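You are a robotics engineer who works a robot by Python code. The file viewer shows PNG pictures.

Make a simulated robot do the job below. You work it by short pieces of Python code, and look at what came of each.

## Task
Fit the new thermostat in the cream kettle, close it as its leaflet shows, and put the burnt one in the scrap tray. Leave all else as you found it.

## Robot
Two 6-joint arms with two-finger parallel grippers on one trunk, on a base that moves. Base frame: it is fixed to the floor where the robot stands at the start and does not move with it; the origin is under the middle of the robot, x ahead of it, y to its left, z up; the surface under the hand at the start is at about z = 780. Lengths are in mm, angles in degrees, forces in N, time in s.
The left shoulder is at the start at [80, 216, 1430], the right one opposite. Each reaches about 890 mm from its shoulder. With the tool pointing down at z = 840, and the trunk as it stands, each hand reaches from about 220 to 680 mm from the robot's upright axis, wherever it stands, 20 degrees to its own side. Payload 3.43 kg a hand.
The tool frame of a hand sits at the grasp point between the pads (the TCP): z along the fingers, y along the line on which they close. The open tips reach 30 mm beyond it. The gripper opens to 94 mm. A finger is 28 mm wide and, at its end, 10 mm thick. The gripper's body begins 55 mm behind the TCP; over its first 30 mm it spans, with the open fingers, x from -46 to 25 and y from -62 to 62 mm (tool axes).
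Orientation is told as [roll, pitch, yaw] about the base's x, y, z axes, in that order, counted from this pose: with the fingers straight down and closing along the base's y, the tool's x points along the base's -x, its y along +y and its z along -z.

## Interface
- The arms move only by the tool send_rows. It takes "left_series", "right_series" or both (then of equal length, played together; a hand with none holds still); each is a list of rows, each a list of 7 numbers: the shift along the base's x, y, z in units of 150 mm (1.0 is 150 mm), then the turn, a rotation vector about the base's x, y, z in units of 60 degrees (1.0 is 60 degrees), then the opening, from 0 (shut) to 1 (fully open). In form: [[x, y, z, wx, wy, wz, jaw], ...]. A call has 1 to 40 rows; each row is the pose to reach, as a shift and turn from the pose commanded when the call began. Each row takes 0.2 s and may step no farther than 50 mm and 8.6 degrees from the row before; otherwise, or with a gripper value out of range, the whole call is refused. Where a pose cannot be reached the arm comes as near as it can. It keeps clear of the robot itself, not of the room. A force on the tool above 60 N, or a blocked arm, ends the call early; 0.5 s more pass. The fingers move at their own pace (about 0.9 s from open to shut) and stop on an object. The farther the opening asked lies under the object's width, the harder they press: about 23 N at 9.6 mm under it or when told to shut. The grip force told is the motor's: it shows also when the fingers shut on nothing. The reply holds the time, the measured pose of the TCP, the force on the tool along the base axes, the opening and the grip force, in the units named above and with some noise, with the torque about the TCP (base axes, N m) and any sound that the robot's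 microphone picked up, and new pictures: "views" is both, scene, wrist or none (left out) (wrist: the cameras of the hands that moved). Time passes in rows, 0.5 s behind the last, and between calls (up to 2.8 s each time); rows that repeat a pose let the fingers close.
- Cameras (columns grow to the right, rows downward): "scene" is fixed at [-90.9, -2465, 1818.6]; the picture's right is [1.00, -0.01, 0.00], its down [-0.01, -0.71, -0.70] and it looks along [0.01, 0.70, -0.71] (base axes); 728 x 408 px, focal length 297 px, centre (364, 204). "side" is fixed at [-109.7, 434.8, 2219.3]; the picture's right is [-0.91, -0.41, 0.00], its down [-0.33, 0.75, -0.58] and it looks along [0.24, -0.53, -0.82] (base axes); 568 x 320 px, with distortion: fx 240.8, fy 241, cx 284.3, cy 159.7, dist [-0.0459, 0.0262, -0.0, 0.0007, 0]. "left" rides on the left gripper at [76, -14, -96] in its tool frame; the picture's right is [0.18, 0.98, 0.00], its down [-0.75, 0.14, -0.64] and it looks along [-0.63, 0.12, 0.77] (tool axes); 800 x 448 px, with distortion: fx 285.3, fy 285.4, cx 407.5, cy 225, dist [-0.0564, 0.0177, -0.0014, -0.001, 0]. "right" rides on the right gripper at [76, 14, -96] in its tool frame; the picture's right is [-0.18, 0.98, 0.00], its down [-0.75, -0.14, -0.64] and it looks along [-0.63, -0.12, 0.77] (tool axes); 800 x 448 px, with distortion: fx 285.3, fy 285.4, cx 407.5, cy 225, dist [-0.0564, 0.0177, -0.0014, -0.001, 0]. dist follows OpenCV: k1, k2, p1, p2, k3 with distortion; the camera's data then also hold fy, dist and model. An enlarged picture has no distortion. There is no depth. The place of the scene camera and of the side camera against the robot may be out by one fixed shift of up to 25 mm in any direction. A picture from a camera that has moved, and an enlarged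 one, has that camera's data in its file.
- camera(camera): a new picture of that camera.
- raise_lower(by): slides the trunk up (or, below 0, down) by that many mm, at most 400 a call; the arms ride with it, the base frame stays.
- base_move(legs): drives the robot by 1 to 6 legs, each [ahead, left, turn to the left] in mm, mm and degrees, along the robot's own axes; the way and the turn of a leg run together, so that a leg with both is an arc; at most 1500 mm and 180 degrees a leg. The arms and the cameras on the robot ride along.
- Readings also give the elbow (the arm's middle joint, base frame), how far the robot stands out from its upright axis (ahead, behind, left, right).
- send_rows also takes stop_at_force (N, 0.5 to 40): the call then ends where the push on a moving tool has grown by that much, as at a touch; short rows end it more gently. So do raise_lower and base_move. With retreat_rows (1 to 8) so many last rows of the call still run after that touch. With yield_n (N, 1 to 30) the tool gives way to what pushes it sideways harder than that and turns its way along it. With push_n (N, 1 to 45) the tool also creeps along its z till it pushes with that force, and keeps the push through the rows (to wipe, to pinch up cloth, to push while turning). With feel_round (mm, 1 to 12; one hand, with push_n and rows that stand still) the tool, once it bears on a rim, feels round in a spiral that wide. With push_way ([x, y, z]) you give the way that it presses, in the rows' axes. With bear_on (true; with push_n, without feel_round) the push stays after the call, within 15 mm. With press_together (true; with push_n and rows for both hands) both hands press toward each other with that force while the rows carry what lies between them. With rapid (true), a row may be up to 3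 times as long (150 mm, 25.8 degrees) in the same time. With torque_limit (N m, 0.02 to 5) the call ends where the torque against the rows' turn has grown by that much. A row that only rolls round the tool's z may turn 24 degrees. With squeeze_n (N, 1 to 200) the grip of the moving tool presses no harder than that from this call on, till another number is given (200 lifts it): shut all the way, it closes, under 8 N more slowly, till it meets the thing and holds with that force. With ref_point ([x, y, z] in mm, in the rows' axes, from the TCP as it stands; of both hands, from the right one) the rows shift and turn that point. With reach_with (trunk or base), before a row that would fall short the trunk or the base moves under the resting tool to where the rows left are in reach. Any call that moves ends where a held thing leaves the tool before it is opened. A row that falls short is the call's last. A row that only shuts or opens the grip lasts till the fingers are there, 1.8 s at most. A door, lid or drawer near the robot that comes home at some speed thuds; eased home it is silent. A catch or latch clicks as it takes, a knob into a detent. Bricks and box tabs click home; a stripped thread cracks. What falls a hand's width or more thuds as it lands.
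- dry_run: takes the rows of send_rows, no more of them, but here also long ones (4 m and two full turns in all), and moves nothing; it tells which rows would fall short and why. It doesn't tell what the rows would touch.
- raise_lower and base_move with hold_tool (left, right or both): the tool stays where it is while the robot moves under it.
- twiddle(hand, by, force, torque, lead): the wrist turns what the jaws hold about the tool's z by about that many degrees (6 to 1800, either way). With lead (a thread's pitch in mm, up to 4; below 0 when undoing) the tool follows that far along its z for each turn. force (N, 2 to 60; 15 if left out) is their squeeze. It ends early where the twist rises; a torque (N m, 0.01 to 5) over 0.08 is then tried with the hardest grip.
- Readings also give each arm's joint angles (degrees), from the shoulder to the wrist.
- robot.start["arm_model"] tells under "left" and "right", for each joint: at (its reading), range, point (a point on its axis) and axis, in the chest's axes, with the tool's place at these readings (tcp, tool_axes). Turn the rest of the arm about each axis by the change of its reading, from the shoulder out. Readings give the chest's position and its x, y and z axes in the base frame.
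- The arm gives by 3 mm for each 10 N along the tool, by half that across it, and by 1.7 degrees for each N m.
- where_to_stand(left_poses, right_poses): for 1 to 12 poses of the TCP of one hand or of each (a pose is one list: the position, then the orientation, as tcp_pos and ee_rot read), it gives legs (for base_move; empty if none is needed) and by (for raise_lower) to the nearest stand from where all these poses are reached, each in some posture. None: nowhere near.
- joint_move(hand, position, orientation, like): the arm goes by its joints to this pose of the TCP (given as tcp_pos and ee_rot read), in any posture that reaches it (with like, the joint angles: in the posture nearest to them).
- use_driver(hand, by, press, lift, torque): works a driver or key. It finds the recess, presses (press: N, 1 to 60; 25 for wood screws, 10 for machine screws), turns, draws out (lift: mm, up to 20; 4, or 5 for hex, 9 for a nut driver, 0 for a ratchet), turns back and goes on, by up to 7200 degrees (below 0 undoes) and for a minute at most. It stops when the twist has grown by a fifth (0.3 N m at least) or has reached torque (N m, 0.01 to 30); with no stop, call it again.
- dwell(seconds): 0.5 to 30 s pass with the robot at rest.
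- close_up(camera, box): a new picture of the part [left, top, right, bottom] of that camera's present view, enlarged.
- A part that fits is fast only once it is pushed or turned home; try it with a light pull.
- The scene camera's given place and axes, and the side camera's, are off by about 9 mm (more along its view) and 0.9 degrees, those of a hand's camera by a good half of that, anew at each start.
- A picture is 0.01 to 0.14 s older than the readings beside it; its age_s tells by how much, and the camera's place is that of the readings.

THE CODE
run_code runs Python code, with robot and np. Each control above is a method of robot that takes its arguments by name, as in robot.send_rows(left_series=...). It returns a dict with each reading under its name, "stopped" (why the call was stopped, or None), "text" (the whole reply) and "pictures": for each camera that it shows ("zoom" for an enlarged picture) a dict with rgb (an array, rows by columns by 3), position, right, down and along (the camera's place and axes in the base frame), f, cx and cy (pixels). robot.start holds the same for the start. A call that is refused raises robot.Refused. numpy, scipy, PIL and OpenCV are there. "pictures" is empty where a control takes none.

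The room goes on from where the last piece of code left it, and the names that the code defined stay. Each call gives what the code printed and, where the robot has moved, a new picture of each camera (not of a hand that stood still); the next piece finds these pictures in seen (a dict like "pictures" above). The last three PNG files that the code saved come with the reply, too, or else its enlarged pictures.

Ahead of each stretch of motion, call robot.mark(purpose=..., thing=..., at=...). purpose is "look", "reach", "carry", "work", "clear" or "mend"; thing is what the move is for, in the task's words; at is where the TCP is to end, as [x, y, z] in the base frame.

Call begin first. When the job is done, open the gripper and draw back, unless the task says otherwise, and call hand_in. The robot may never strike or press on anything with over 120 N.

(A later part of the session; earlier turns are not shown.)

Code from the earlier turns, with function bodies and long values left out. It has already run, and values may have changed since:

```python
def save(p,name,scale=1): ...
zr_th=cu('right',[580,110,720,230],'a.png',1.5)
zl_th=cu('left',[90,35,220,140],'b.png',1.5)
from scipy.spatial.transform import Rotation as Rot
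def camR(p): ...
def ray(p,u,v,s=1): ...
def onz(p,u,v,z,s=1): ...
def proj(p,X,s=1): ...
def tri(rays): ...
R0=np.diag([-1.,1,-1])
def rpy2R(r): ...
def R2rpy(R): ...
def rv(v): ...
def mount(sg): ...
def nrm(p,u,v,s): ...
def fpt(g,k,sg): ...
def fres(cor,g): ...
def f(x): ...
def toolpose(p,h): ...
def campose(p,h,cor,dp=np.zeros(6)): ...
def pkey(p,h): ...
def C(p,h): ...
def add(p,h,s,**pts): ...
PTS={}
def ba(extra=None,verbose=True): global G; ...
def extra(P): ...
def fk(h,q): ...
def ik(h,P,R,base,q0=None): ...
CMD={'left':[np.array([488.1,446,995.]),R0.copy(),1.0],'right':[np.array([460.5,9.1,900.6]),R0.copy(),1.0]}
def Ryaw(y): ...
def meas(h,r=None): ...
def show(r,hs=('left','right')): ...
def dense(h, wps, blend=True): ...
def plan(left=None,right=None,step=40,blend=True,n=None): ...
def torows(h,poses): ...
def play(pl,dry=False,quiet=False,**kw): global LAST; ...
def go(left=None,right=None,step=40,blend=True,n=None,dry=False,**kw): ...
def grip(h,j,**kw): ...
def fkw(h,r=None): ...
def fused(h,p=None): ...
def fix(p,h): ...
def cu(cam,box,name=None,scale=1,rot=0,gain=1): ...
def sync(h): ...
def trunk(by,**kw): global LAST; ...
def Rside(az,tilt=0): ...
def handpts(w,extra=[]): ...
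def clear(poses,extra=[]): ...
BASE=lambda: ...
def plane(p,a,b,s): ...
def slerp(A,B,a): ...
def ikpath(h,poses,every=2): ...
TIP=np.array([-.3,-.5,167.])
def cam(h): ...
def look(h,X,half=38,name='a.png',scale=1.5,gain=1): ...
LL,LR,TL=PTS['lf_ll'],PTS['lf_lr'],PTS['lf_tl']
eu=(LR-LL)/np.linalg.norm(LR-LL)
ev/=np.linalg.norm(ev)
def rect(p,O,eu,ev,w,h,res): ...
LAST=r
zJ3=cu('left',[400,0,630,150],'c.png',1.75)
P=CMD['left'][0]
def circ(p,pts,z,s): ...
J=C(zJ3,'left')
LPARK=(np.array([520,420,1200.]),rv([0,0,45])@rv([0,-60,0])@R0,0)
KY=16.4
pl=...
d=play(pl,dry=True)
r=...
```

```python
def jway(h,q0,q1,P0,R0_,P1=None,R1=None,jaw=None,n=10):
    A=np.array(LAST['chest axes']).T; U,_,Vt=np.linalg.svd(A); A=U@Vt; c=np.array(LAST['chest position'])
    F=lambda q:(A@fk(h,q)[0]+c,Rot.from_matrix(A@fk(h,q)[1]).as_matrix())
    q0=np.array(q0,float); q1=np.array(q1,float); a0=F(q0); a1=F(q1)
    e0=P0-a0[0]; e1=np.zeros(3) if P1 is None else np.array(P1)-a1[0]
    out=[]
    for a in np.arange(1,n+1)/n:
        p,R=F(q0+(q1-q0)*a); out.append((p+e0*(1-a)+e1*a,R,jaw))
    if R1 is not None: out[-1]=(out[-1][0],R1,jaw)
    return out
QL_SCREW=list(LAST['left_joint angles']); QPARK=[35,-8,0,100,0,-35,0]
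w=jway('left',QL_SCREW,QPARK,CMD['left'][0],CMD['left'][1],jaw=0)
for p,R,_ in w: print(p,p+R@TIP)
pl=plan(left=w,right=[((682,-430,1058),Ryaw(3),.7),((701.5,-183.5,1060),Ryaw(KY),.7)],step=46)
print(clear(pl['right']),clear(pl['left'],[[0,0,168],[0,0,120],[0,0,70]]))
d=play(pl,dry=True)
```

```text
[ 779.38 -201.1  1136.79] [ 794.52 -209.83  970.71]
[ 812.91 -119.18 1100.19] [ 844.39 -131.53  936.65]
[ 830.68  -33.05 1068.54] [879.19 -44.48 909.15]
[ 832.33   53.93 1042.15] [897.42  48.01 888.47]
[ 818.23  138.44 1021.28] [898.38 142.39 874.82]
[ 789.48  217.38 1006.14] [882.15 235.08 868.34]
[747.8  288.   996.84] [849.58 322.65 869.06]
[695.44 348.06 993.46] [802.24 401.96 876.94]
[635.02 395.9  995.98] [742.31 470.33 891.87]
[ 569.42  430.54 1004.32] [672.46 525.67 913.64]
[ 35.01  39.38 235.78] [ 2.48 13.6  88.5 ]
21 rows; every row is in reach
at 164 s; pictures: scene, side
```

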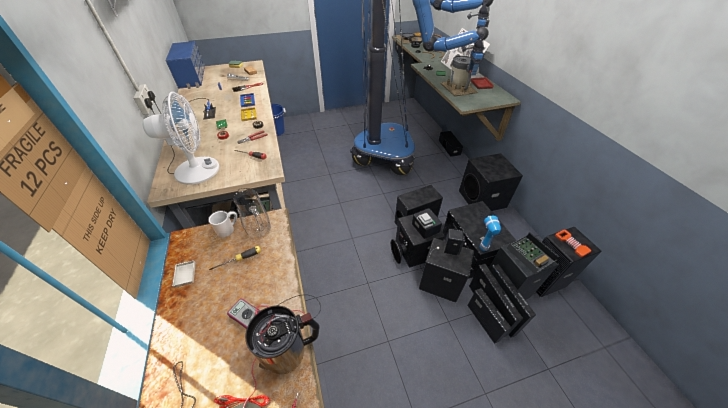

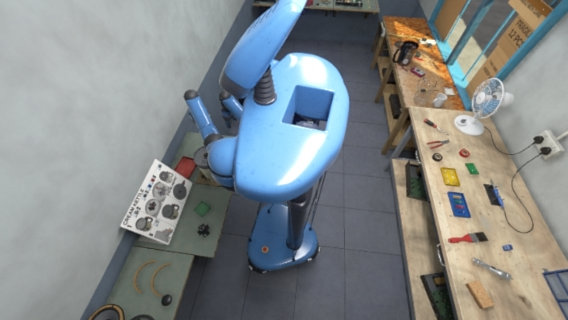

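```python
SHL=np.array([170.9,-118.7,0])+rv([0,0,7.9])@[79.7,215.5,0]
def cylpose(az,rad,z,pitch,roll): return SHL+[rad*np.cos(np.radians(az)),rad*np.sin(np.radians(az)),z],rv([0,0,az])@rv([0,-pitch,0])@rv([0,0,roll])@R0
ARC=[(-30,610,1183,14,12),(-18,550,1192,34,9),(0,500,1210,52,5),(25,478,1235,65,2),(50,470,1255,72,0)]
w=[cylpose(*a)+(0,) for a in ARC]
en=np.cross(eu,ev); en*=np.sign(en[2])
def clear2(poses,extra=[]):
    X=np.concatenate([handpts(max(j*94,30),extra)@R.T+P for P,R,j in poses]); l=X-LL
    a=np.clip(l@eu,0,420); b=np.clip(l@ev,0,297); dl=np.linalg.norm(l-a[:,None]*eu-b[:,None]*ev,axis=1).min()
    return np.array([dl,950-(X[:,:2]@[.959,.282]).max()])
DX=[[0,0,168],[0,0,120],[0,0,70]]
pl=plan(left=w,right=[((682,-430,1058),Ryaw(3),.7),((701.5,-183.5,1060),Ryaw(KY),.7)],step=46,blend=40)
print(clear(pl['right']),clear(pl['left'],DX),clear2(pl['left'],DX)); print(np.array([p+R@TIP for p,R,_ in pl['left'][:8]]))
d=play(pl,dry=True)
if 'every row is in reach' in d['text'] and clear(pl['left'],DX).min()>18 and clear2(pl['left'],DX).min()>50:
    robot.mark(purpose='reach',thing='kettle base cover',at=[701,-185,1017])
    r=play(pl)
    zL1=cu('right',[200,60,640,310],'a.png',1.75)
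    print(CMD['right'][0],fused('right')[0])
```

```text
[ 35.03  39.35 235.87] [ 19.14  20.99 231.99] [78.42 87.31]
[[ 740.58 -266.26 1012.01]
 [ 758.82 -246.93 1015.03]
 [ 783.82 -213.63 1021.93]
 [ 802.71 -173.63 1031.19]
 [ 818.91 -131.41 1042.39]
 [ 832.02  -85.96 1055.07]
 [ 840.04  -36.01 1068.18]
 [ 845.64   15.79 1082.01]]
20 rows; every row is in reach
t 168.4 stopped None chest [168.6, -117.7, 1506.3] base [171.0, -118.2, 7.7]
left [523.6, 468.2, 1255.0] [0.4, -71.9, 49.2] F [-0.2, 0.4, -0.6] T [-0.03, 0.04, -0.02] w 33.3 g 22.8 q [42.4, -4.1, 0.0, 134.6, 0.9, -58.5, -0.8]
right [701.5, -186.0, 1058.9] [-0.3, 0.3, 16.4] F [-0.5, 0.3, -0.1] T [-0.03, -0.01, 0.03] w 65.5 g 0.1 q [-10.1, 16.6, 0.0, 97.3, -0.2, -114.2, 1.4]
  > left joints allow a turn about the tool's z of: [170.0, -170.0]
  > right joints allow a turn about the tool's z of: [170.0, -170.0]
[ 701.5 -183.5 1060. ] [ 699.94 -184.57 1059.56]
at 168 s; pictures: scene, right, left, side, a.png
```

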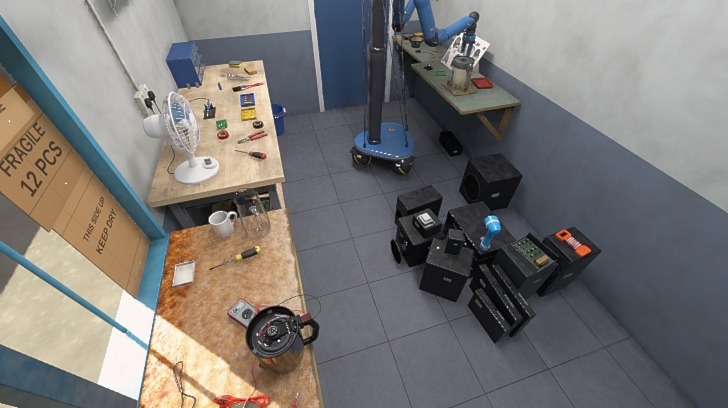

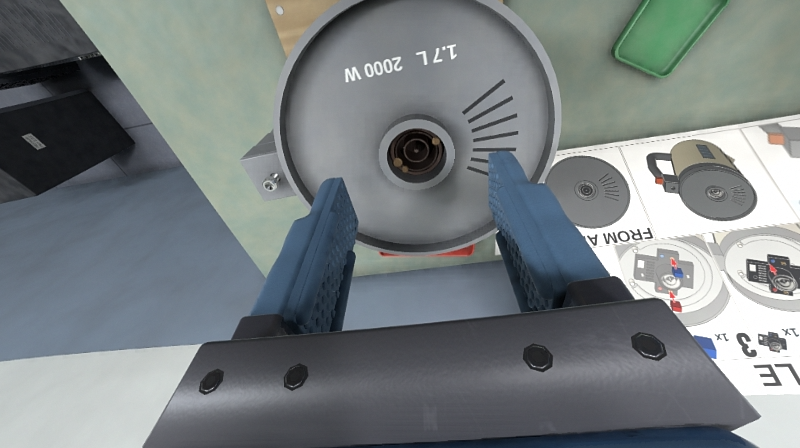

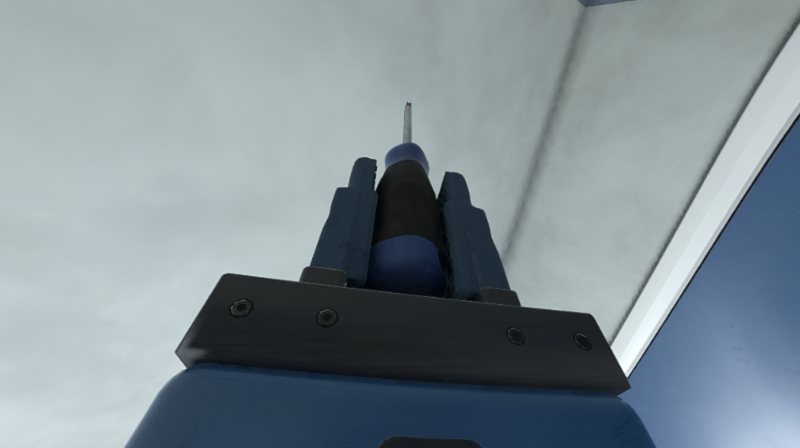

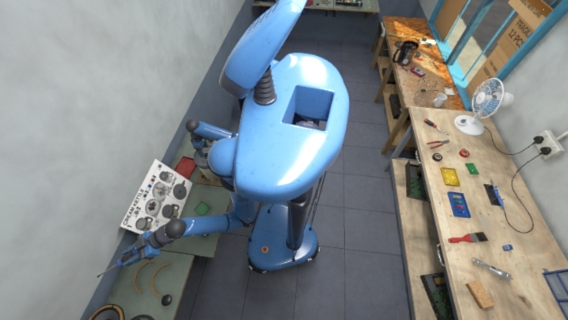

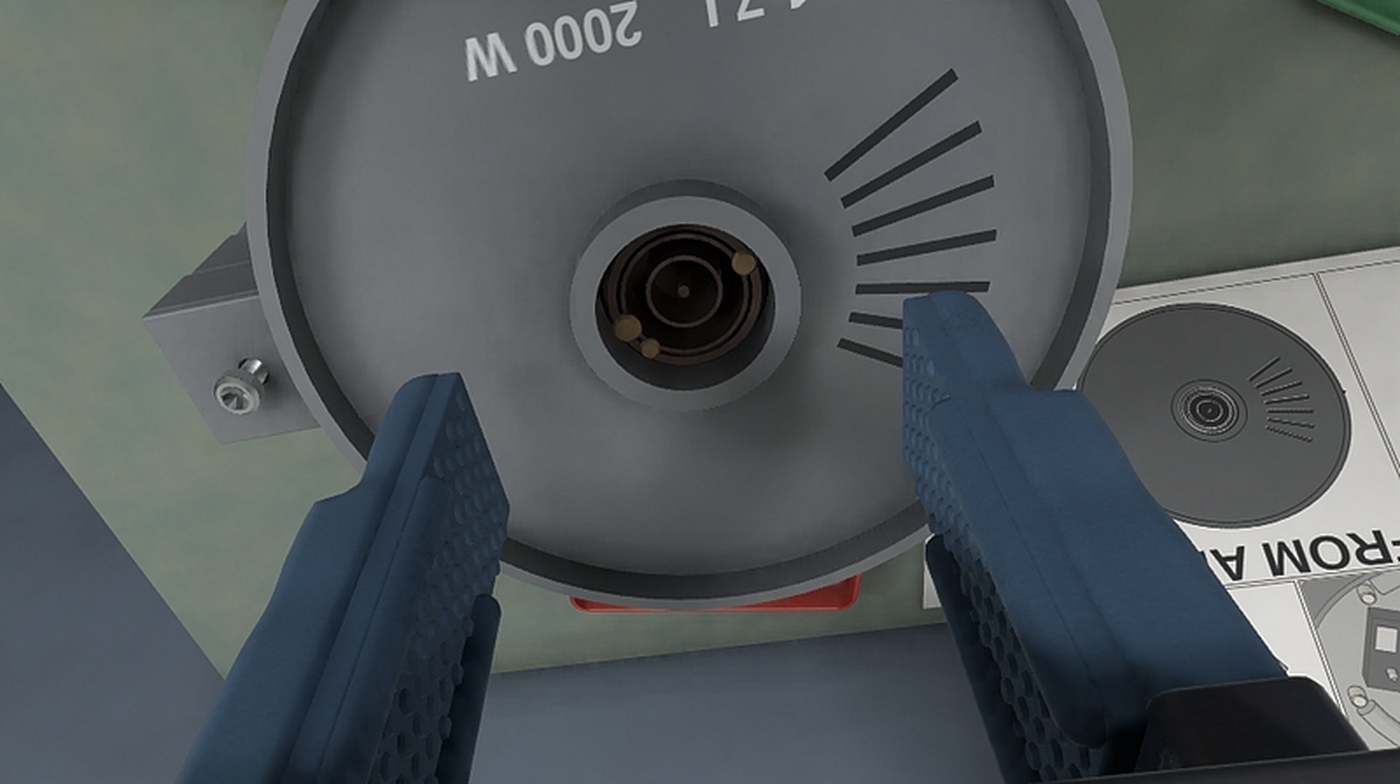

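```python
Lc=C(zL1,'right')
print('hub',circ(Lc,[(686,196),(801,300),(686,411),(570,305)],994.5,1.75),'rim',circ(Lc,[(246,190),(1133,190),(680,599),(283,20)],994.5,1.75))
for nm,a,b in [('oldpin',(684,291),(644,240)),('blob',(744,263),(718,162)),('slot6o',(987,286),(1044,83)),('slot7i',(840,344),(854,241)),('slot6i',(851,317),(863,197)),('slot5i',(857,289),(865,153)),('tab1',(143,319),(27,503))]:
    print(nm,tri([ray(Lc,*a,1.75),ray(J,*b,1.75)]))
c=circ(Lc,[(686,196),(801,300),(686,411),(570,305)],994.5,1.75)[0]
top=onz(Lc,686,196,994.5,1.75); print('hub base',tri([ray(Lc,686,179,1.75),(top,np.array([0,0,1.]))]))
print('screw',onz(Lc,237,398,995.9,1.75),'tab',onz(Lc,143,319,985,1.75),onz(Lc,220,443,985,1.75))
```

```text
hub (array([ 699.82, -184.71]), np.float64(21.946591471145144), np.float64(0.058719793961159894)) rim (array([ 697.31, -184.65]), np.float64(79.17461947767127), np.float64(0.5942883193596771))
oldpin (array([ 701.77, -184.36,  980.87]), [0.13, 0.13])
blob (array([ 692.99, -173.86,  984.41]), [0.02, 0.02])
slot6o (array([ 693.84, -123.51,  980.74]), [0.01, 0.01])
slot7i (array([ 709.15, -150.56,  982.12]), [0.22, 0.22])
slot6i (array([ 703.32, -149.46,  981.14]), [0.16, 0.16])
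slot5i (array([ 697.35, -149.64,  980.69]), [0.13, 0.13])
tab1 (array([ 718.93, -294.33,  983.78]), [0.16, 0.16])
hub base (array([ 677.96, -187.33,  985.63]), [0.09, 0.09])
screw [ 727.87 -272.82  995.9 ] tab [ 718.1  -293.67  985.  ] [ 747.86 -284.55  985.  ]
at 168 s; pictures: none, as the robot has not moved
```

```python
COV=np.array([702.2,-183.7,1017]); RK=Ryaw(KY)
r=go(right=[(COV,RK,.64)],n=5)
print(fused('right')[0])
r=grip('right',0); COV_true=fused('right'); print(COV_true[0])
zM1=cu('right',[180,140,460,320],'a.png',1.75); pM=fix(robot.camera(camera='right')['pictures']['right'],'right')
robot.mark(purpose='carry',thing='kettle base cover',at=[755,-430,826])
r=go(right=[(COV+[0,0,36],RK,0)],n=8,stop_at_force=9)
zM2=cu('right',[180,140,460,320],'b.png',1.75)
zM3=cu('scene',[440,45,490,85],'c.png',1.5)
```

```text
t 169.7 stopped None chest [168.6, -117.7, 1506.3] base [170.9, -118.2, 7.7]
right [703.0, -184.8, 1015.3] [0.2, -0.1, 16.6] F [0.9, 0.0, -0.7] T [0.01, -0.01, -0.01] w 60.1 g 0.1 q [-9.9, 14.9, 0.0, 91.8, 0.2, -106.6, 1.4]
  > right joints allow a turn about the tool's z of: [170.0, -170.0]
[ 701.12 -184.35 1016.31]
t 171.0 stopped None chest [168.4, -117.8, 1506.3] base [170.9, -118.2, 7.7]
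right [701.8, -184.4, 1016.2] [0.1, -0.1, 16.5] F [-0.4, 0.2, 1.1] T [-0.03, 0.01, -0.01] w 43.1 g 22.9 q [-9.9, 14.9, 0.0, 91.8, 0.2, -106.7, 1.4]
  > left_mean force: [0.0, 0.05, -0.93]
  > right_mean force: [-0.37, -0.27, 0.8]
  > right joints allow a turn about the tool's z of: [170.0, -170.0]
[ 700.5  -184.31 1016.73]
t 173.1 stopped None chest [168.6, -117.7, 1506.3] base [171.0, -118.2, 7.7]
right [702.7, -186.6, 1051.9] [0.2, -0.1, 16.5] F [-0.1, 0.3, -0.3] T [0.01, -0.01, -0.01] w 43.4 g 23.2 q [-9.7, 16.2, 0.0, 96.6, 0.2, -112.6, 1.2]
  > right joints allow a turn about the tool's z of: [170.0, -170.0]
  > heard: pop
at 173 s; pictures: scene, right, side, a.png, b.png, c.png
```

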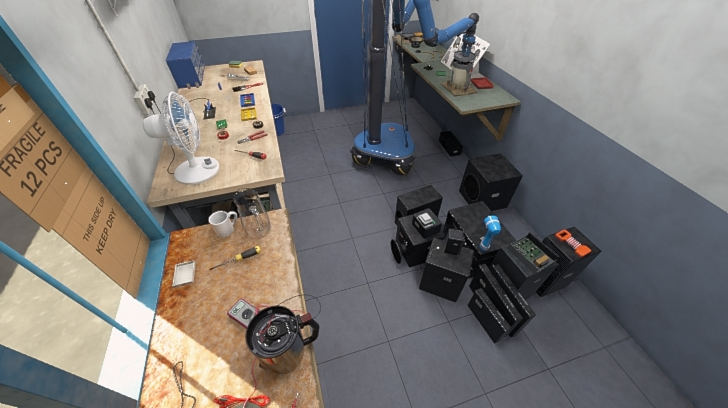

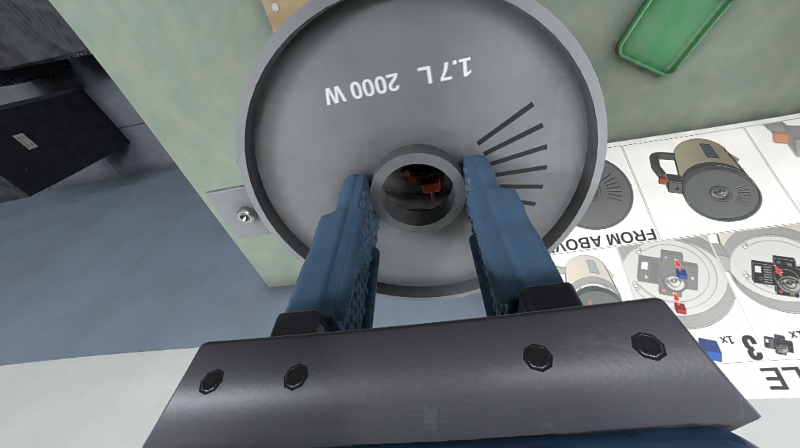

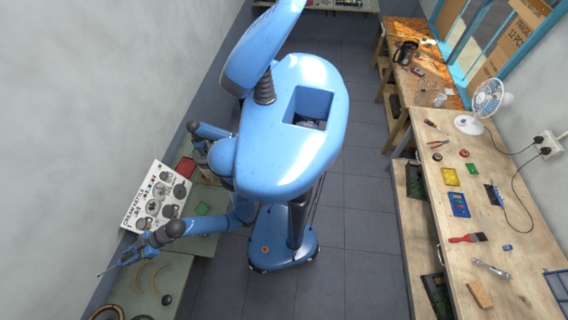

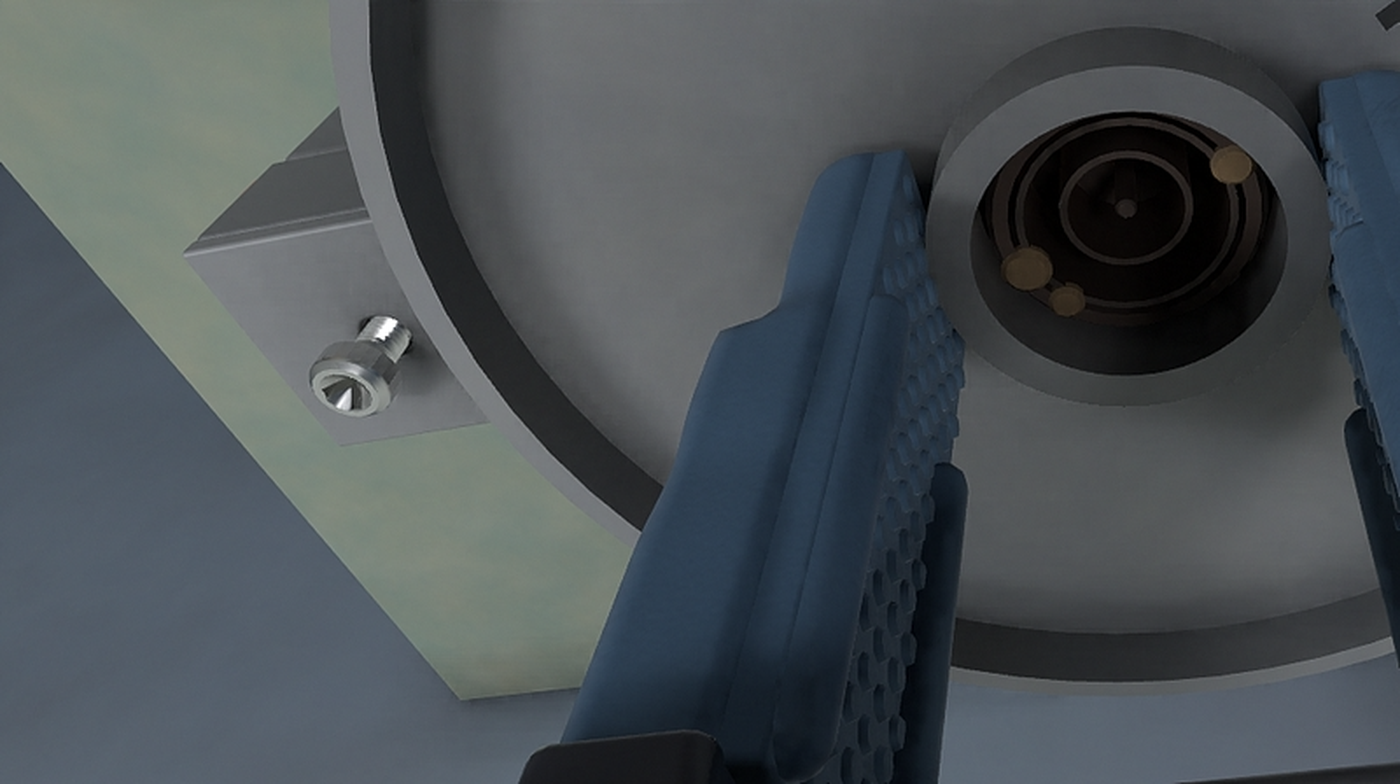

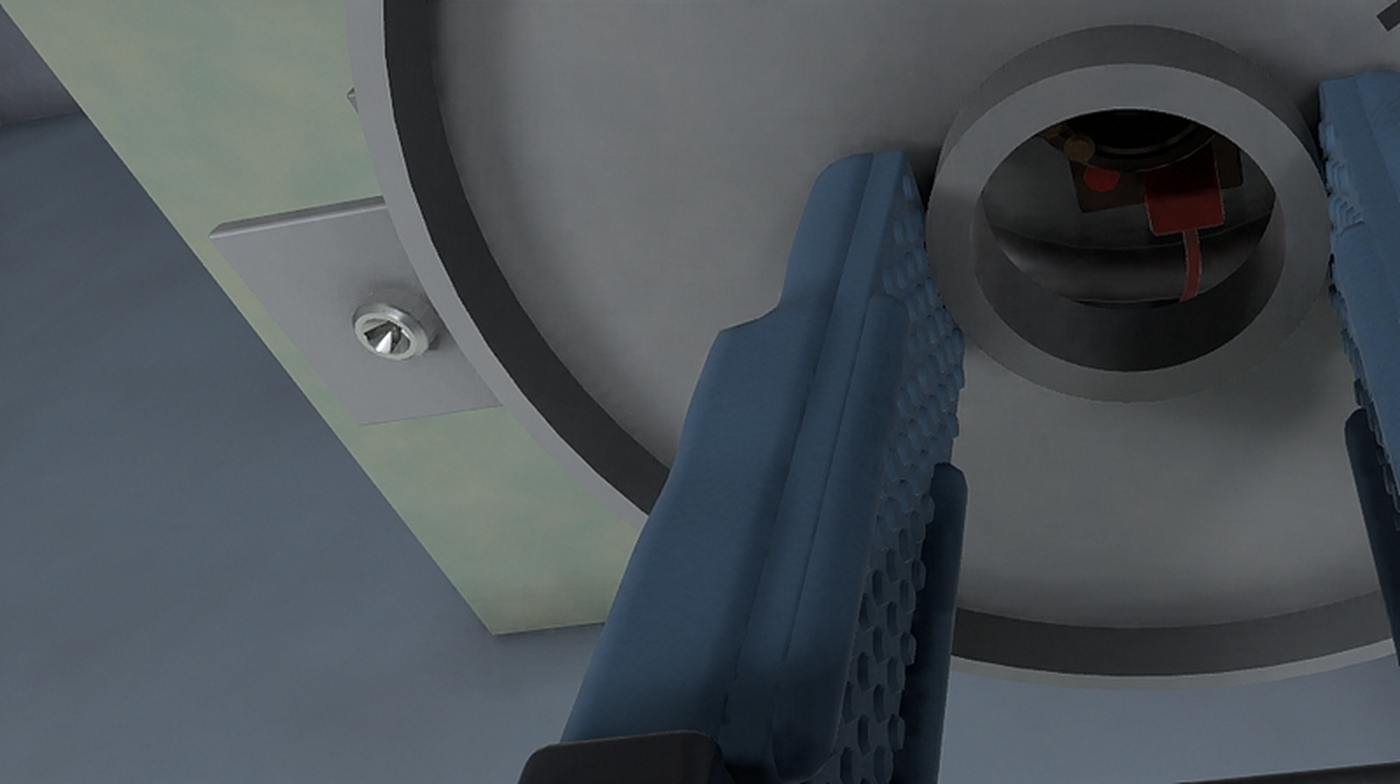

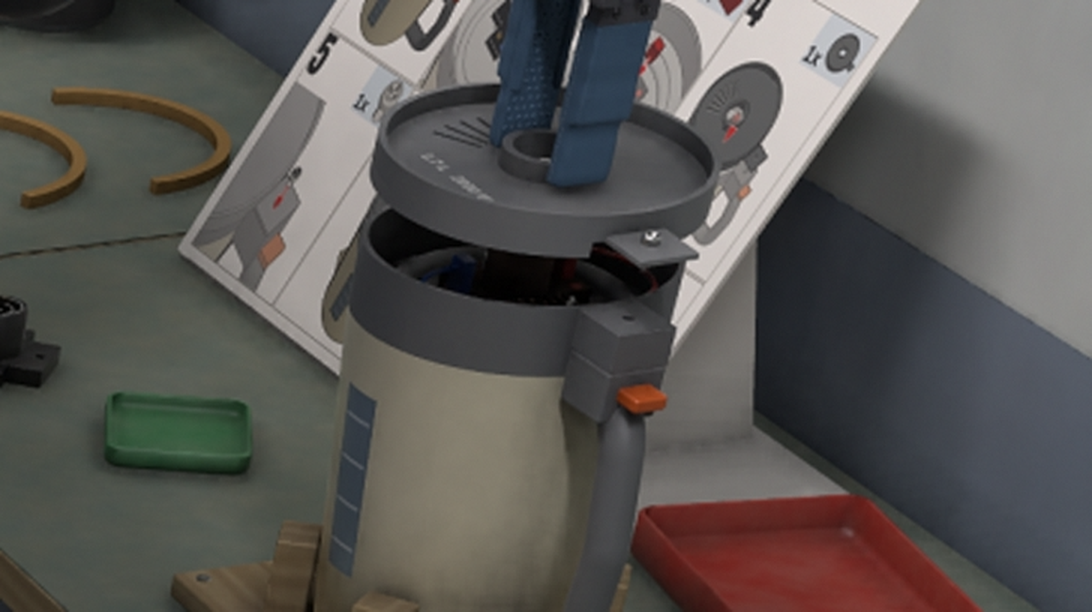

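```python
nb=np.array([.959,.282,0]); tb=np.array([.282,-.959,0]); Z=np.array([0,0,1.])
bp=lambda d,s,z:nb*d+tb*s+Z*z
CPUT=bp(578,612,825); print(CPUT)
pl=plan(right=[(bp(615,470,1056),RK,0),(bp(590,640,1056),RK,0),(bp(580,626,900),RK,0),(CPUT+Z*12,RK,0)],step=38,blend=35)
d=play(pl,dry=True)
if 'every row is in reach' in d['text']:
    r=play(pl)
    r=go(right=[(CPUT-Z*5,RK,0)],n=6,stop_at_force=3)
    print(fused('right')[0])
    z=cu('right',[180,140,460,320],'b.png',1.5)
    zN=cu('side',[180,135,235,188],'c.png',2.5)
```

```text
[ 726.89 -423.91  825.  ]
15 rows; every row is in reach
t 176.5 stopped None chest [168.7, -118.0, 1506.3] base [170.9, -118.2, 7.7]
right [727.3, -425.2, 836.1] [-0.1, 0.0, 16.5] F [-0.1, 0.4, 0.0] T [0.06, 0.0, 0.03] w 43.4 g 23.2 q [21.0, 22.6, 0.0, 47.3, -0.1, -69.8, -29.5]
  > right joints allow a turn about the tool's z of: [200.0, -140.0]
(CMD reset to measured)
t 178.4 stopped stopped in row 6 (right hand): the force on the tool changed by as much as was asked; the commanded pose now lies on the row's line, as far along as the tool got chest [168.5, -117.7, 1506.3] base [171.0, -118.2, 7.7]
right [727.3, -425.0, 822.4] [-0.5, 0.1, 16.4] F [0.3, -0.2, -0.4] T [0.05, 0.03, 0.0] w 43.1 g 23.2 q [20.8, 25.0, 0.0, 40.3, -0.5, -65.1, -29.1]
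  > right joints allow a turn about the tool's z of: [200.0, -140.0]
  > stopped in row 6 (right hand): the force on the tool changed by as much as was asked; the commanded pose now lies on the row's line, as far along as the tool got
[ 726.57 -424.65  822.47]
at 179 s; pictures: scene, right, side, b.png, c.png
```

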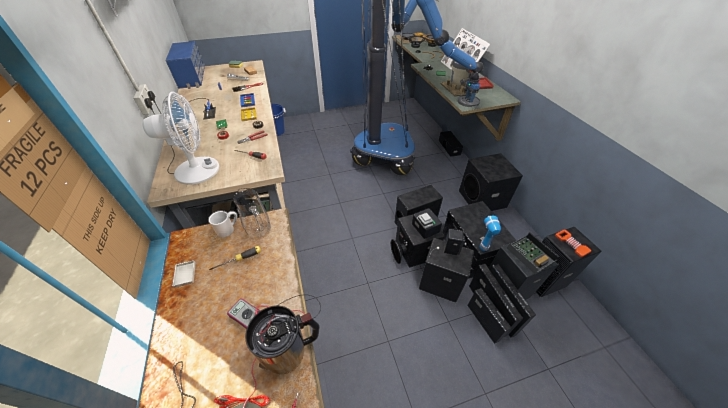

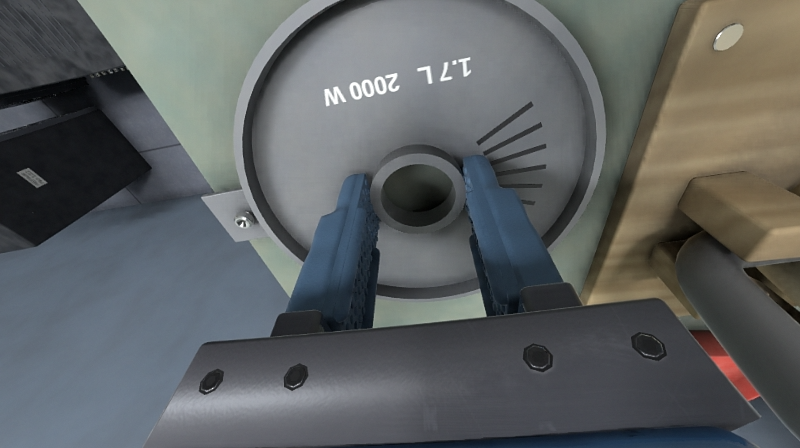

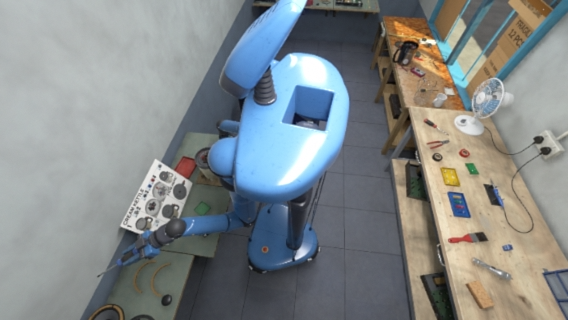

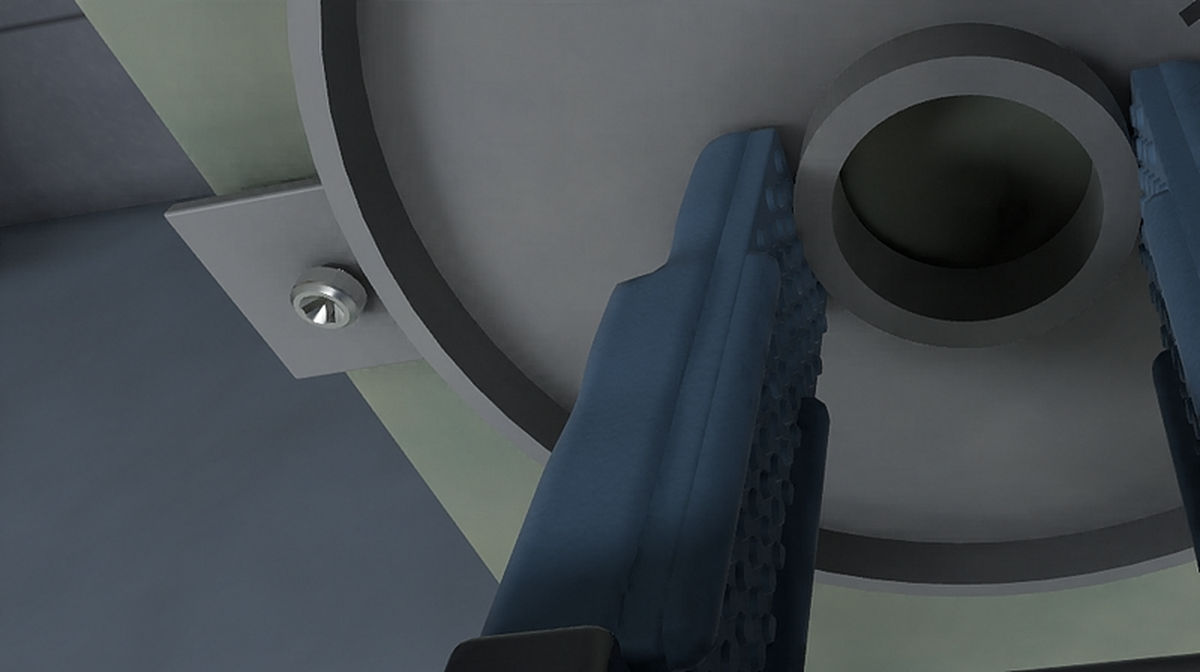

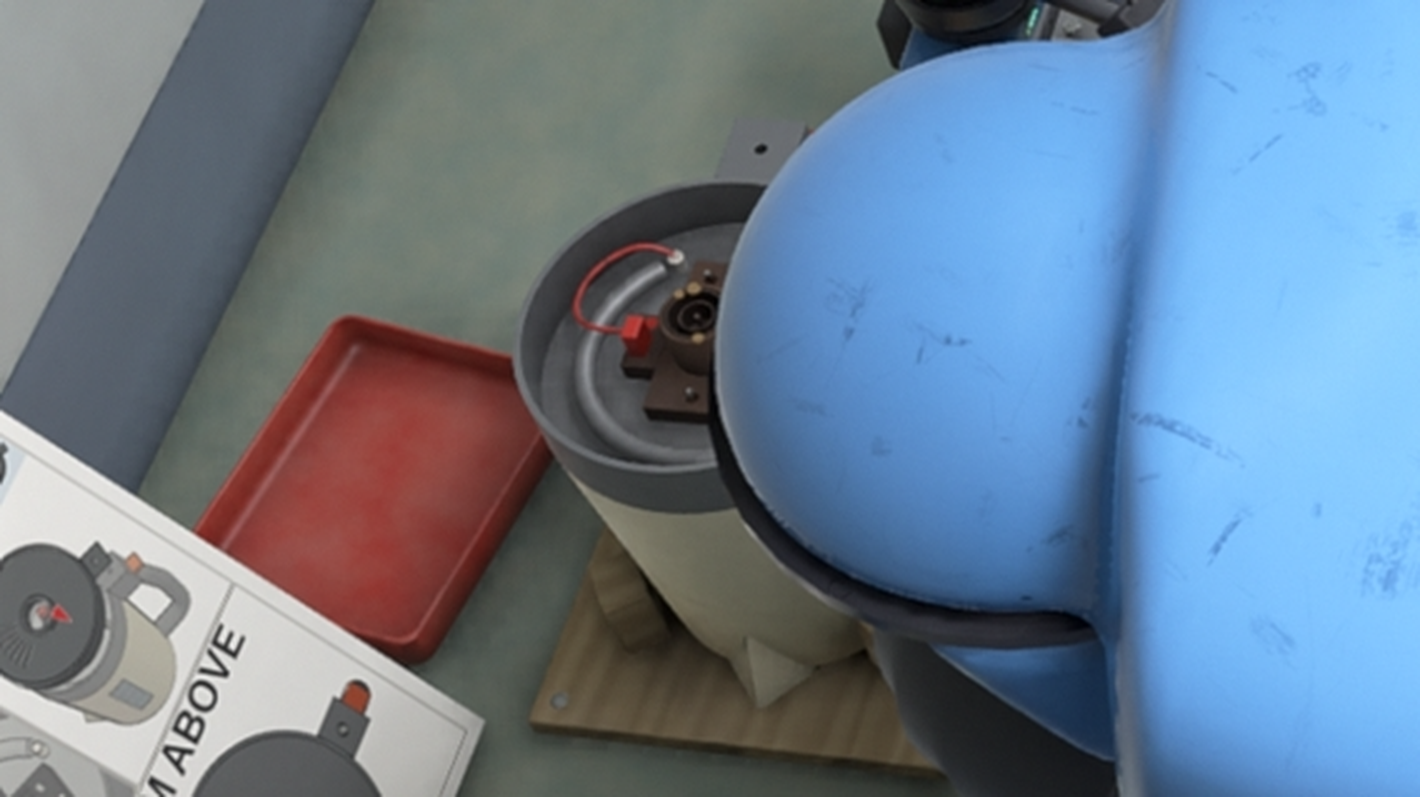

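```python
CPUT_true=fused('right'); CMD['right'][0]=CPUT_true[0]+[0.4,0.7,0.4]; CPUT=CMD['right'][0].copy()
robot.mark(purpose='clear',thing='kettle base cover',at=(CPUT+Z*40).tolist())
P=CPUT; r=play({'right':[(P,RK,.64)]*3+[(P+Z*8,RK,.64),(P+Z*25,RK,.64)]},quiet=True)
robot.mark(purpose='reach',thing='blue plug',at=[672,-187,998])
r=go(right=[(bp(585,605,1045),RK,.55),((664,-189,1045),RK,.42)],step=45,blend=50)
zO1=cu('right',[280,30,560,260],'a.png',1.75,gain=1.4)
zO2=cu('right',[370,85,470,190],'b.png',1.75,gain=1.6)
zO3=cu('scene',[445,50,480,75],'c.png',1.5,gain=1.4)
print(CMD['right'][0],fused('right')[0])
```

```text
t 183.3 stopped None chest [168.6, -117.9, 1506.3] base [171.0, -118.2, 7.7]
right [664.0, -190.0, 1045.1] [0.1, 0.0, 16.2] F [0.1, 0.5, -0.5] T [0.0, 0.02, 0.02] w 39.4 g 0.2 q [-10.8, 10.1, 0.0, 103.6, 0.1, -113.7, 2.6]
  > right joints allow a turn about the tool's z of: [170.0, -170.0]
[ 664. -189. 1045.] [ 662.4  -189.98 1045.35]
at 183 s; pictures: scene, right, side, a.png, b.png, c.png
```

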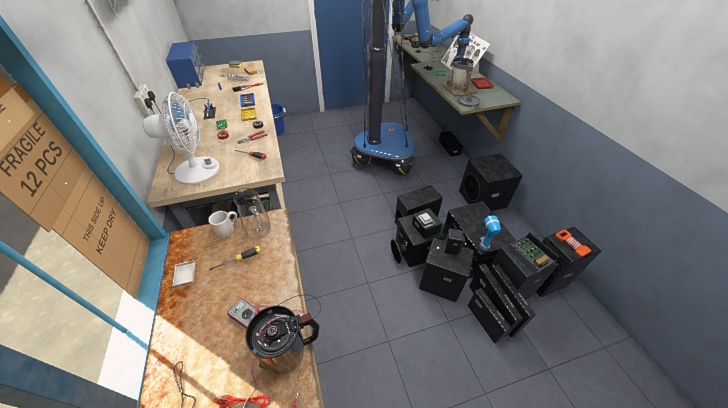

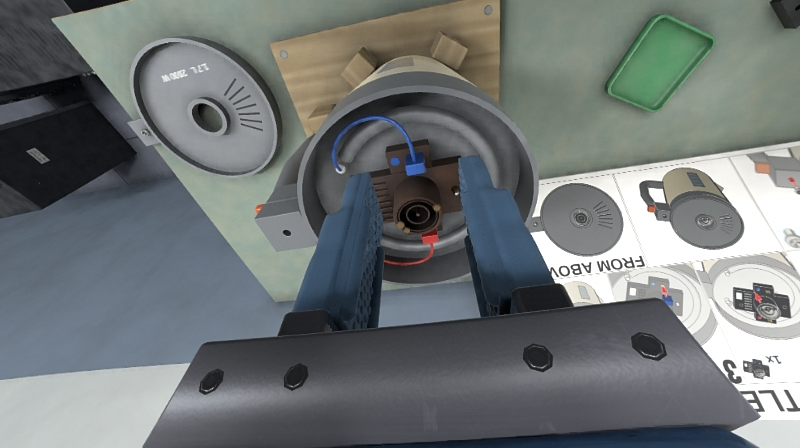

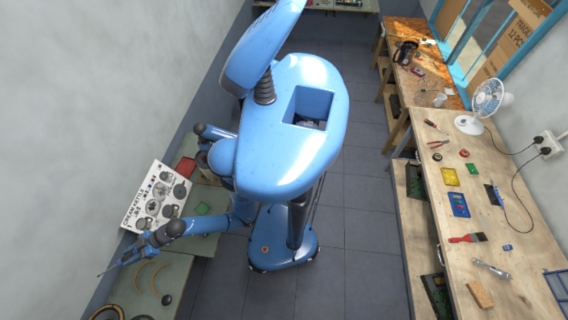

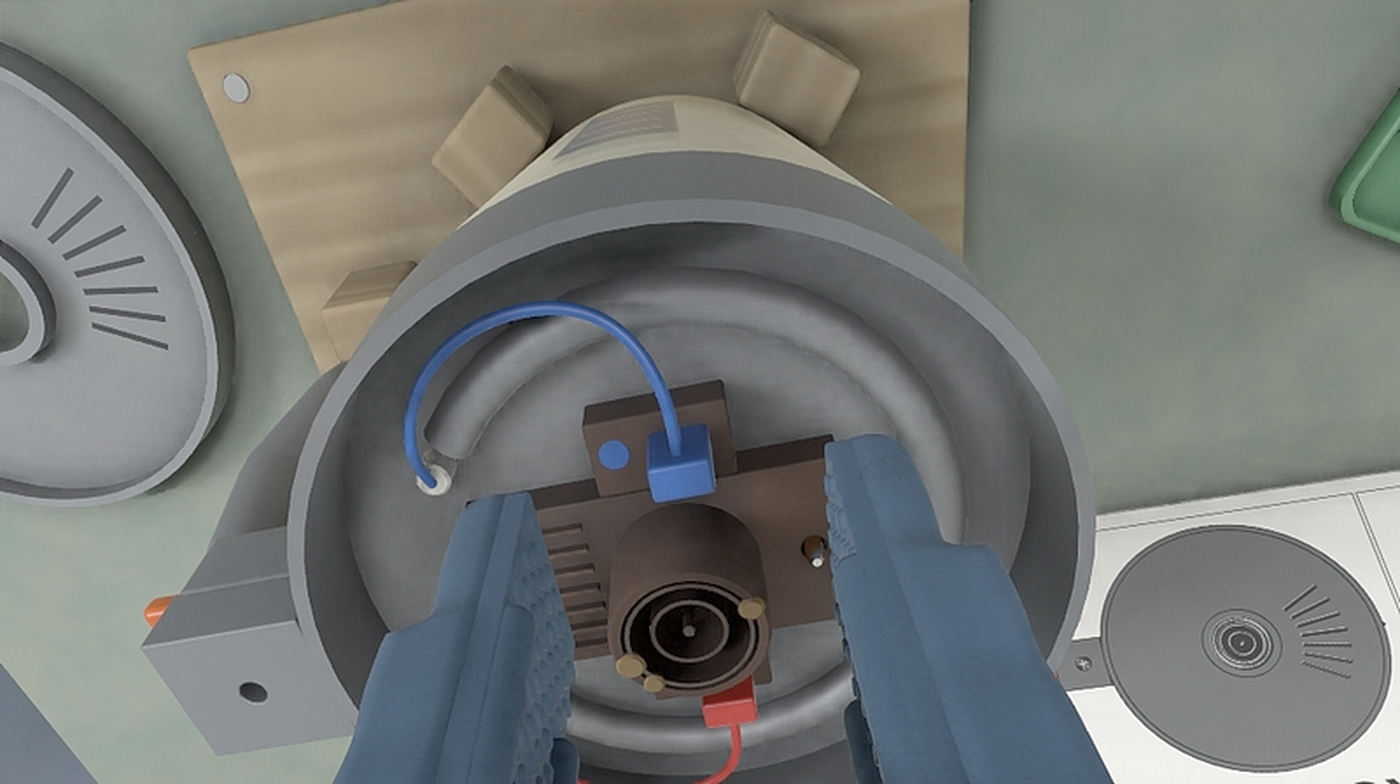

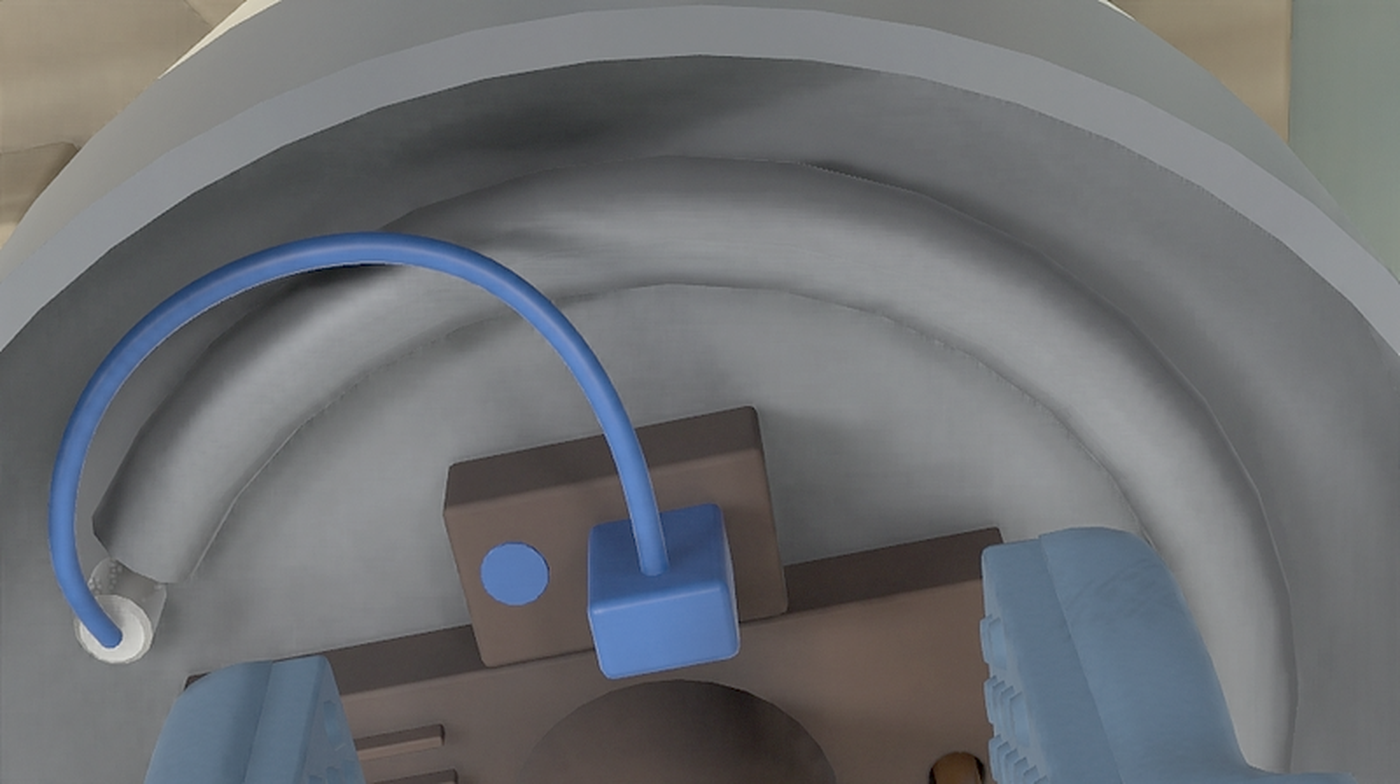

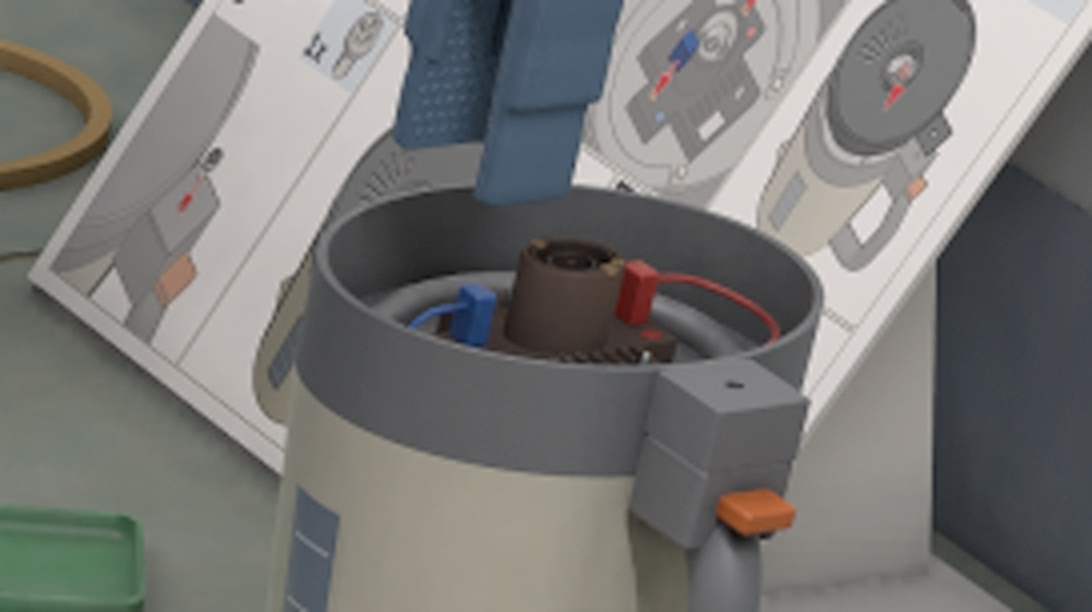

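```python
Rn=C(zr_th,'right'); Ln=C(zl_th,'left')
zt_=np.mean([PTS[k][2] for k in('n_c1','n_c2','n_holeA','n_wing')]); print('new top z',zt_,'pin',PTS['n_pin'],'bottom',PTS['n_c1b'][2])
N={k:PTS[k] for k in PTS if k.startswith('n_')}
N['holeB']=onz(Rn,429,549,zt_,1.5); N['c3']=tri([ray(Rn,497,608,1.5),ray(Ln,694,630,1.5)])[0]
N['rw1']=onz(Rn,299,426,zt_,1.5); N['rw2']=onz(Rn,384,451,zt_,1.5); N['bw1']=onz(Ln,845,464,zt_,1.5); N['bw2']=onz(Ln,816,592,zt_,1.5)
N['rtab1']=tri([ray(Rn,432,398,1.5),ray(Ln,334,301,1.5)])[0]; N['rtab2']=tri([ray(Rn,403,429,1.5),ray(Ln,332,333,1.5)])[0]
N['btab1']=onz(Ln,753,528,N['rtab1'][2],1.5); N['btab2']=onz(Ln,748,557,N['rtab1'][2],1.5)
ea=N['n_red']-N['n_blue']; ea[2]=0; ea/=np.linalg.norm(ea); eb=np.cross(Z,ea); NEW_YAW=np.degrees(np.arctan2(ea[1],ea[0])); print('new yaw',NEW_YAW)
O=PTS['n_pin'].copy(); O[2]=zt_
for k,v in N.items(): print(k,np.array([(v-O)@ea,(v-O)@eb,(v-O)[2]]))
print('hub',circ(Ln,[(359,385),(420,335),(592,490),(530,545)],PTS['n_pin'][2]+.5,1.5))
print('holes',np.linalg.norm(onz(Ln,517,151,zt_,1.5)-onz(Ln,561,178,zt_,1.5)),np.linalg.norm(onz(Rn,413,557,zt_,1.5)-onz(Rn,446,541,zt_,1.5)))
O1=C(zO1,'right'); O2=C(zO2,'right'); M1=C(zM1,'right'); SN=C(zN,'side')
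KP,e=tri([ray(O1,689,631,1.75),ray(M1,1126,208,1.75),ray(Lc,684,291,1.75),ray(J,644,240,1.75)]); print('old pin',KP,e)
print('block hole',tri([ray(O1,253,691,1.75),ray(SN,760,148,2.5)]),onz(O1,253,691,981.7,1.75),onz(O1,142,647,981.7,1.75),onz(O1,217,755,981.7,1.75))
KO=onz(O1,689,631,982,1.75); print(KO); KO[2]=0
ka=RK@[-1,0,0]; kb=RK@[0,1,0]
def kf(X): return np.array([(X-KO)@ka,(X-KO)@kb,X[2]])
def kw(a,b,z): return KO+ka*a+kb*b+Z*z
zb_=982-(PTS['n_pin'][2]-zt_)
for nm,uv in [('blue dot',(515,573)),('w1',(445,504)),('w2',(763,447)),('w3',(484,666)),('w4',(787,613)),('pb1',(590,529)),('pb2',(719,504))]: print(nm,kf(onz(O2,*uv,zb_,1.75)))
pb2=onz(O2,719,504,zb_,1.75); X=tri([ray(O2,731,583,1.75),(pb2,Z)]); print(X); zp=X[0][2]
for uv in[(588,607),(731,583),(740,654),(605,680)]: print('blue top',kf(onz(O2,*uv,zp,1.75)))
for uv in[(703,704),(756,698),(758,721),(708,727)]: print('red top',kf(onz(O1,*uv,zp,1.75)))
print('rim',circ(O1,[(700,222),(1080,520),(304,560),(420,300),(1000,335)],981.5,1.75))
for nm,uv,z in [('el in',(670,284),954),('el out',(670,156),954),('post',(113,630),964),('el in2',(1120,490),954),('el out2',(1260,500),954)]: X=kf(onz(O2,*uv,z,1.75)); print(nm,X,np.hypot(*X[:2]))
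print('pin hole',kf(onz(O1,814,549,zb_,1.75)),tri([ray(O1,817,561,1.75),(onz(O1,814,549,zb_,1.75),Z)]))
```

```text
new top z 790.0114464660917 pin [536.5  188.04 811.9 ] bottom 780.4163008460788
new yaw -116.49866685877657
n_blue [-28.67  -8.78   0.2 ]
n_c1 [ 19.78 -43.39  -0.06]
n_c1b [ 19.68 -43.53  -9.6 ]
n_c2 [-19.39 -43.73  -0.1 ]
n_holeA [ 10.28 -33.84   0.08]
n_lab1 [ -1.98 -41.65   0.74]
n_lab2 [-15.83 -41.76   0.79]
n_lab3 [-16.22 -33.15   0.77]
n_lab4 [ -2.02 -33.01   0.85]
n_pin [ 0.    0.   21.89]
n_red [28.94 -8.78  0.36]
n_wing [ 35.41 -13.42   0.08]
holeB [-0.12 27.01  0.  ]
c3 [-19.99  33.82  -0.12]
rw1 [35.63 13.74  0.  ]
rw2 [20.22 13.83  0.  ]
bw1 [-35.7  -13.82   0.  ]
bw2 [-36.06  13.07   0.  ]
rtab1 [28.67  1.46  8.28]
rtab2 [28.68  6.98  8.26]
btab1 [-28.95   0.97   8.28]
btab2 [-29.13   6.88   8.28]
hub (array([537.42, 186.63]), np.float64(15.335015459822873), np.float64(0.1896358391260442))
holes 5.721209670474009 4.85345012601909
old pin [ 701.39 -184.43  982.48] [0.45, 0.2, 0.43, 0.29]
block hole (array([ 731.79, -275.53,  977.52]), [0.27, 0.27]) [ 727.66 -273.29  981.7 ] [ 717.86 -293.62  981.7 ] [ 747.89 -284.46  981.7 ]
[ 702.26 -184.11  982.  ]
blue dot [-29.51  -9.6  960.11]
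w1 [-37.1  -14.23 960.11]
w2 [-37.23  13.84 960.11]
w3 [-20.81 -14.39 960.11]
w4 [-21.11  13.84 960.11]
pb1 [-32.46  -2.2  960.11]
pb2 [-32.73   9.34 960.11]
(array([ 668.18, -184.21,  974.89]), [0.18, 0.18])
blue top [-32.7   -2.25 974.89]
blue top [-32.71   9.7  974.89]
blue top [-26.07   9.5  974.89]
blue top [-25.69  -2.12 974.89]
red top [ 26.24  -0.89 974.89]
red top [ 26.62  10.92 974.89]
red top [ 33.63  10.56 974.89]
red top [ 33.41  -0.83 974.89]
rim (array([ 699.59, -184.63]), np.float64(74.3755563036506), np.float64(1.1368798725322193))
el in [-50.3    8.05 954.  ] 50.94183637758334
el out [-60.58   9.74 954.  ] 61.35735932916222
post [-32.52 -45.47 964.  ] 55.903244645706636
el in2 [-24.56  44.96 954.  ] 51.22567058237984
el out2 [-21.27  57.4  954.  ] 61.210222531501884
pin hole [ -0.18  27.69 960.11] (array([ 694.26, -157.59,  964.75]), [0.01, 0.01])
at 183 s; pictures: none, as the robot has not moved
```

```python
OFF=CMD['right'][0]-fused('right')[0]; print(OFF)
kc=lambda a,b,z:kw(a,b,z)+OFF
robot.mark(purpose='reach',thing='blue plug',at=kw(-36.3,3.7,997.5).tolist())
r=go(right=[(kc(-36.3,3.7,1020),RK,.27),(kc(-36.3,3.7,997.5),RK,.25)],n=7)
print(kf(fused('right')[0]))
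zP1=cu('right',[350,110,490,240],'a.png',1.5,gain=1.6)
r=grip('right',0); print(kf(fused('right')[0]))
zP2=cu('right',[350,110,490,240],'b.png',1.5,gain=1.6)
```

```text
[ 1.6   0.98 -0.35]
t 185.0 stopped None chest [168.6, -117.7, 1506.3] base [171.0, -118.2, 7.7]
right [668.3, -191.6, 994.3] [0.1, 0.1, 16.6] F [-0.8, 0.1, 0.1] T [-0.01, 0.03, -0.03] w 25.1 g 0.1 q [-10.4, 9.1, 0.0, 95.8, 0.1, -104.9, 1.8]
  > right joints allow a turn about the tool's z of: [170.0, -170.0]
[-35.37   3.03 995.3 ]
t 185.8 stopped None chest [168.5, -117.5, 1506.3] base [170.9, -118.2, 7.7]
right [668.3, -191.1, 994.0] [0.1, 0.1, 16.6] F [-0.6, 1.2, 0.0] T [0.01, 0.0, 0.01] w 11.2 g 23.1 q [-10.5, 9.2, 0.0, 95.7, 0.1, -104.9, 1.8]
  > left_mean force: [0.24, -0.13, -0.53]
  > right_mean force: [0.11, 0.24, 0.05]
  > right joints allow a turn about the tool's z of: [170.0, -170.0]
[-35.03   3.49 995.17]
at 186 s; pictures: scene, right, side, a.png, b.png
```

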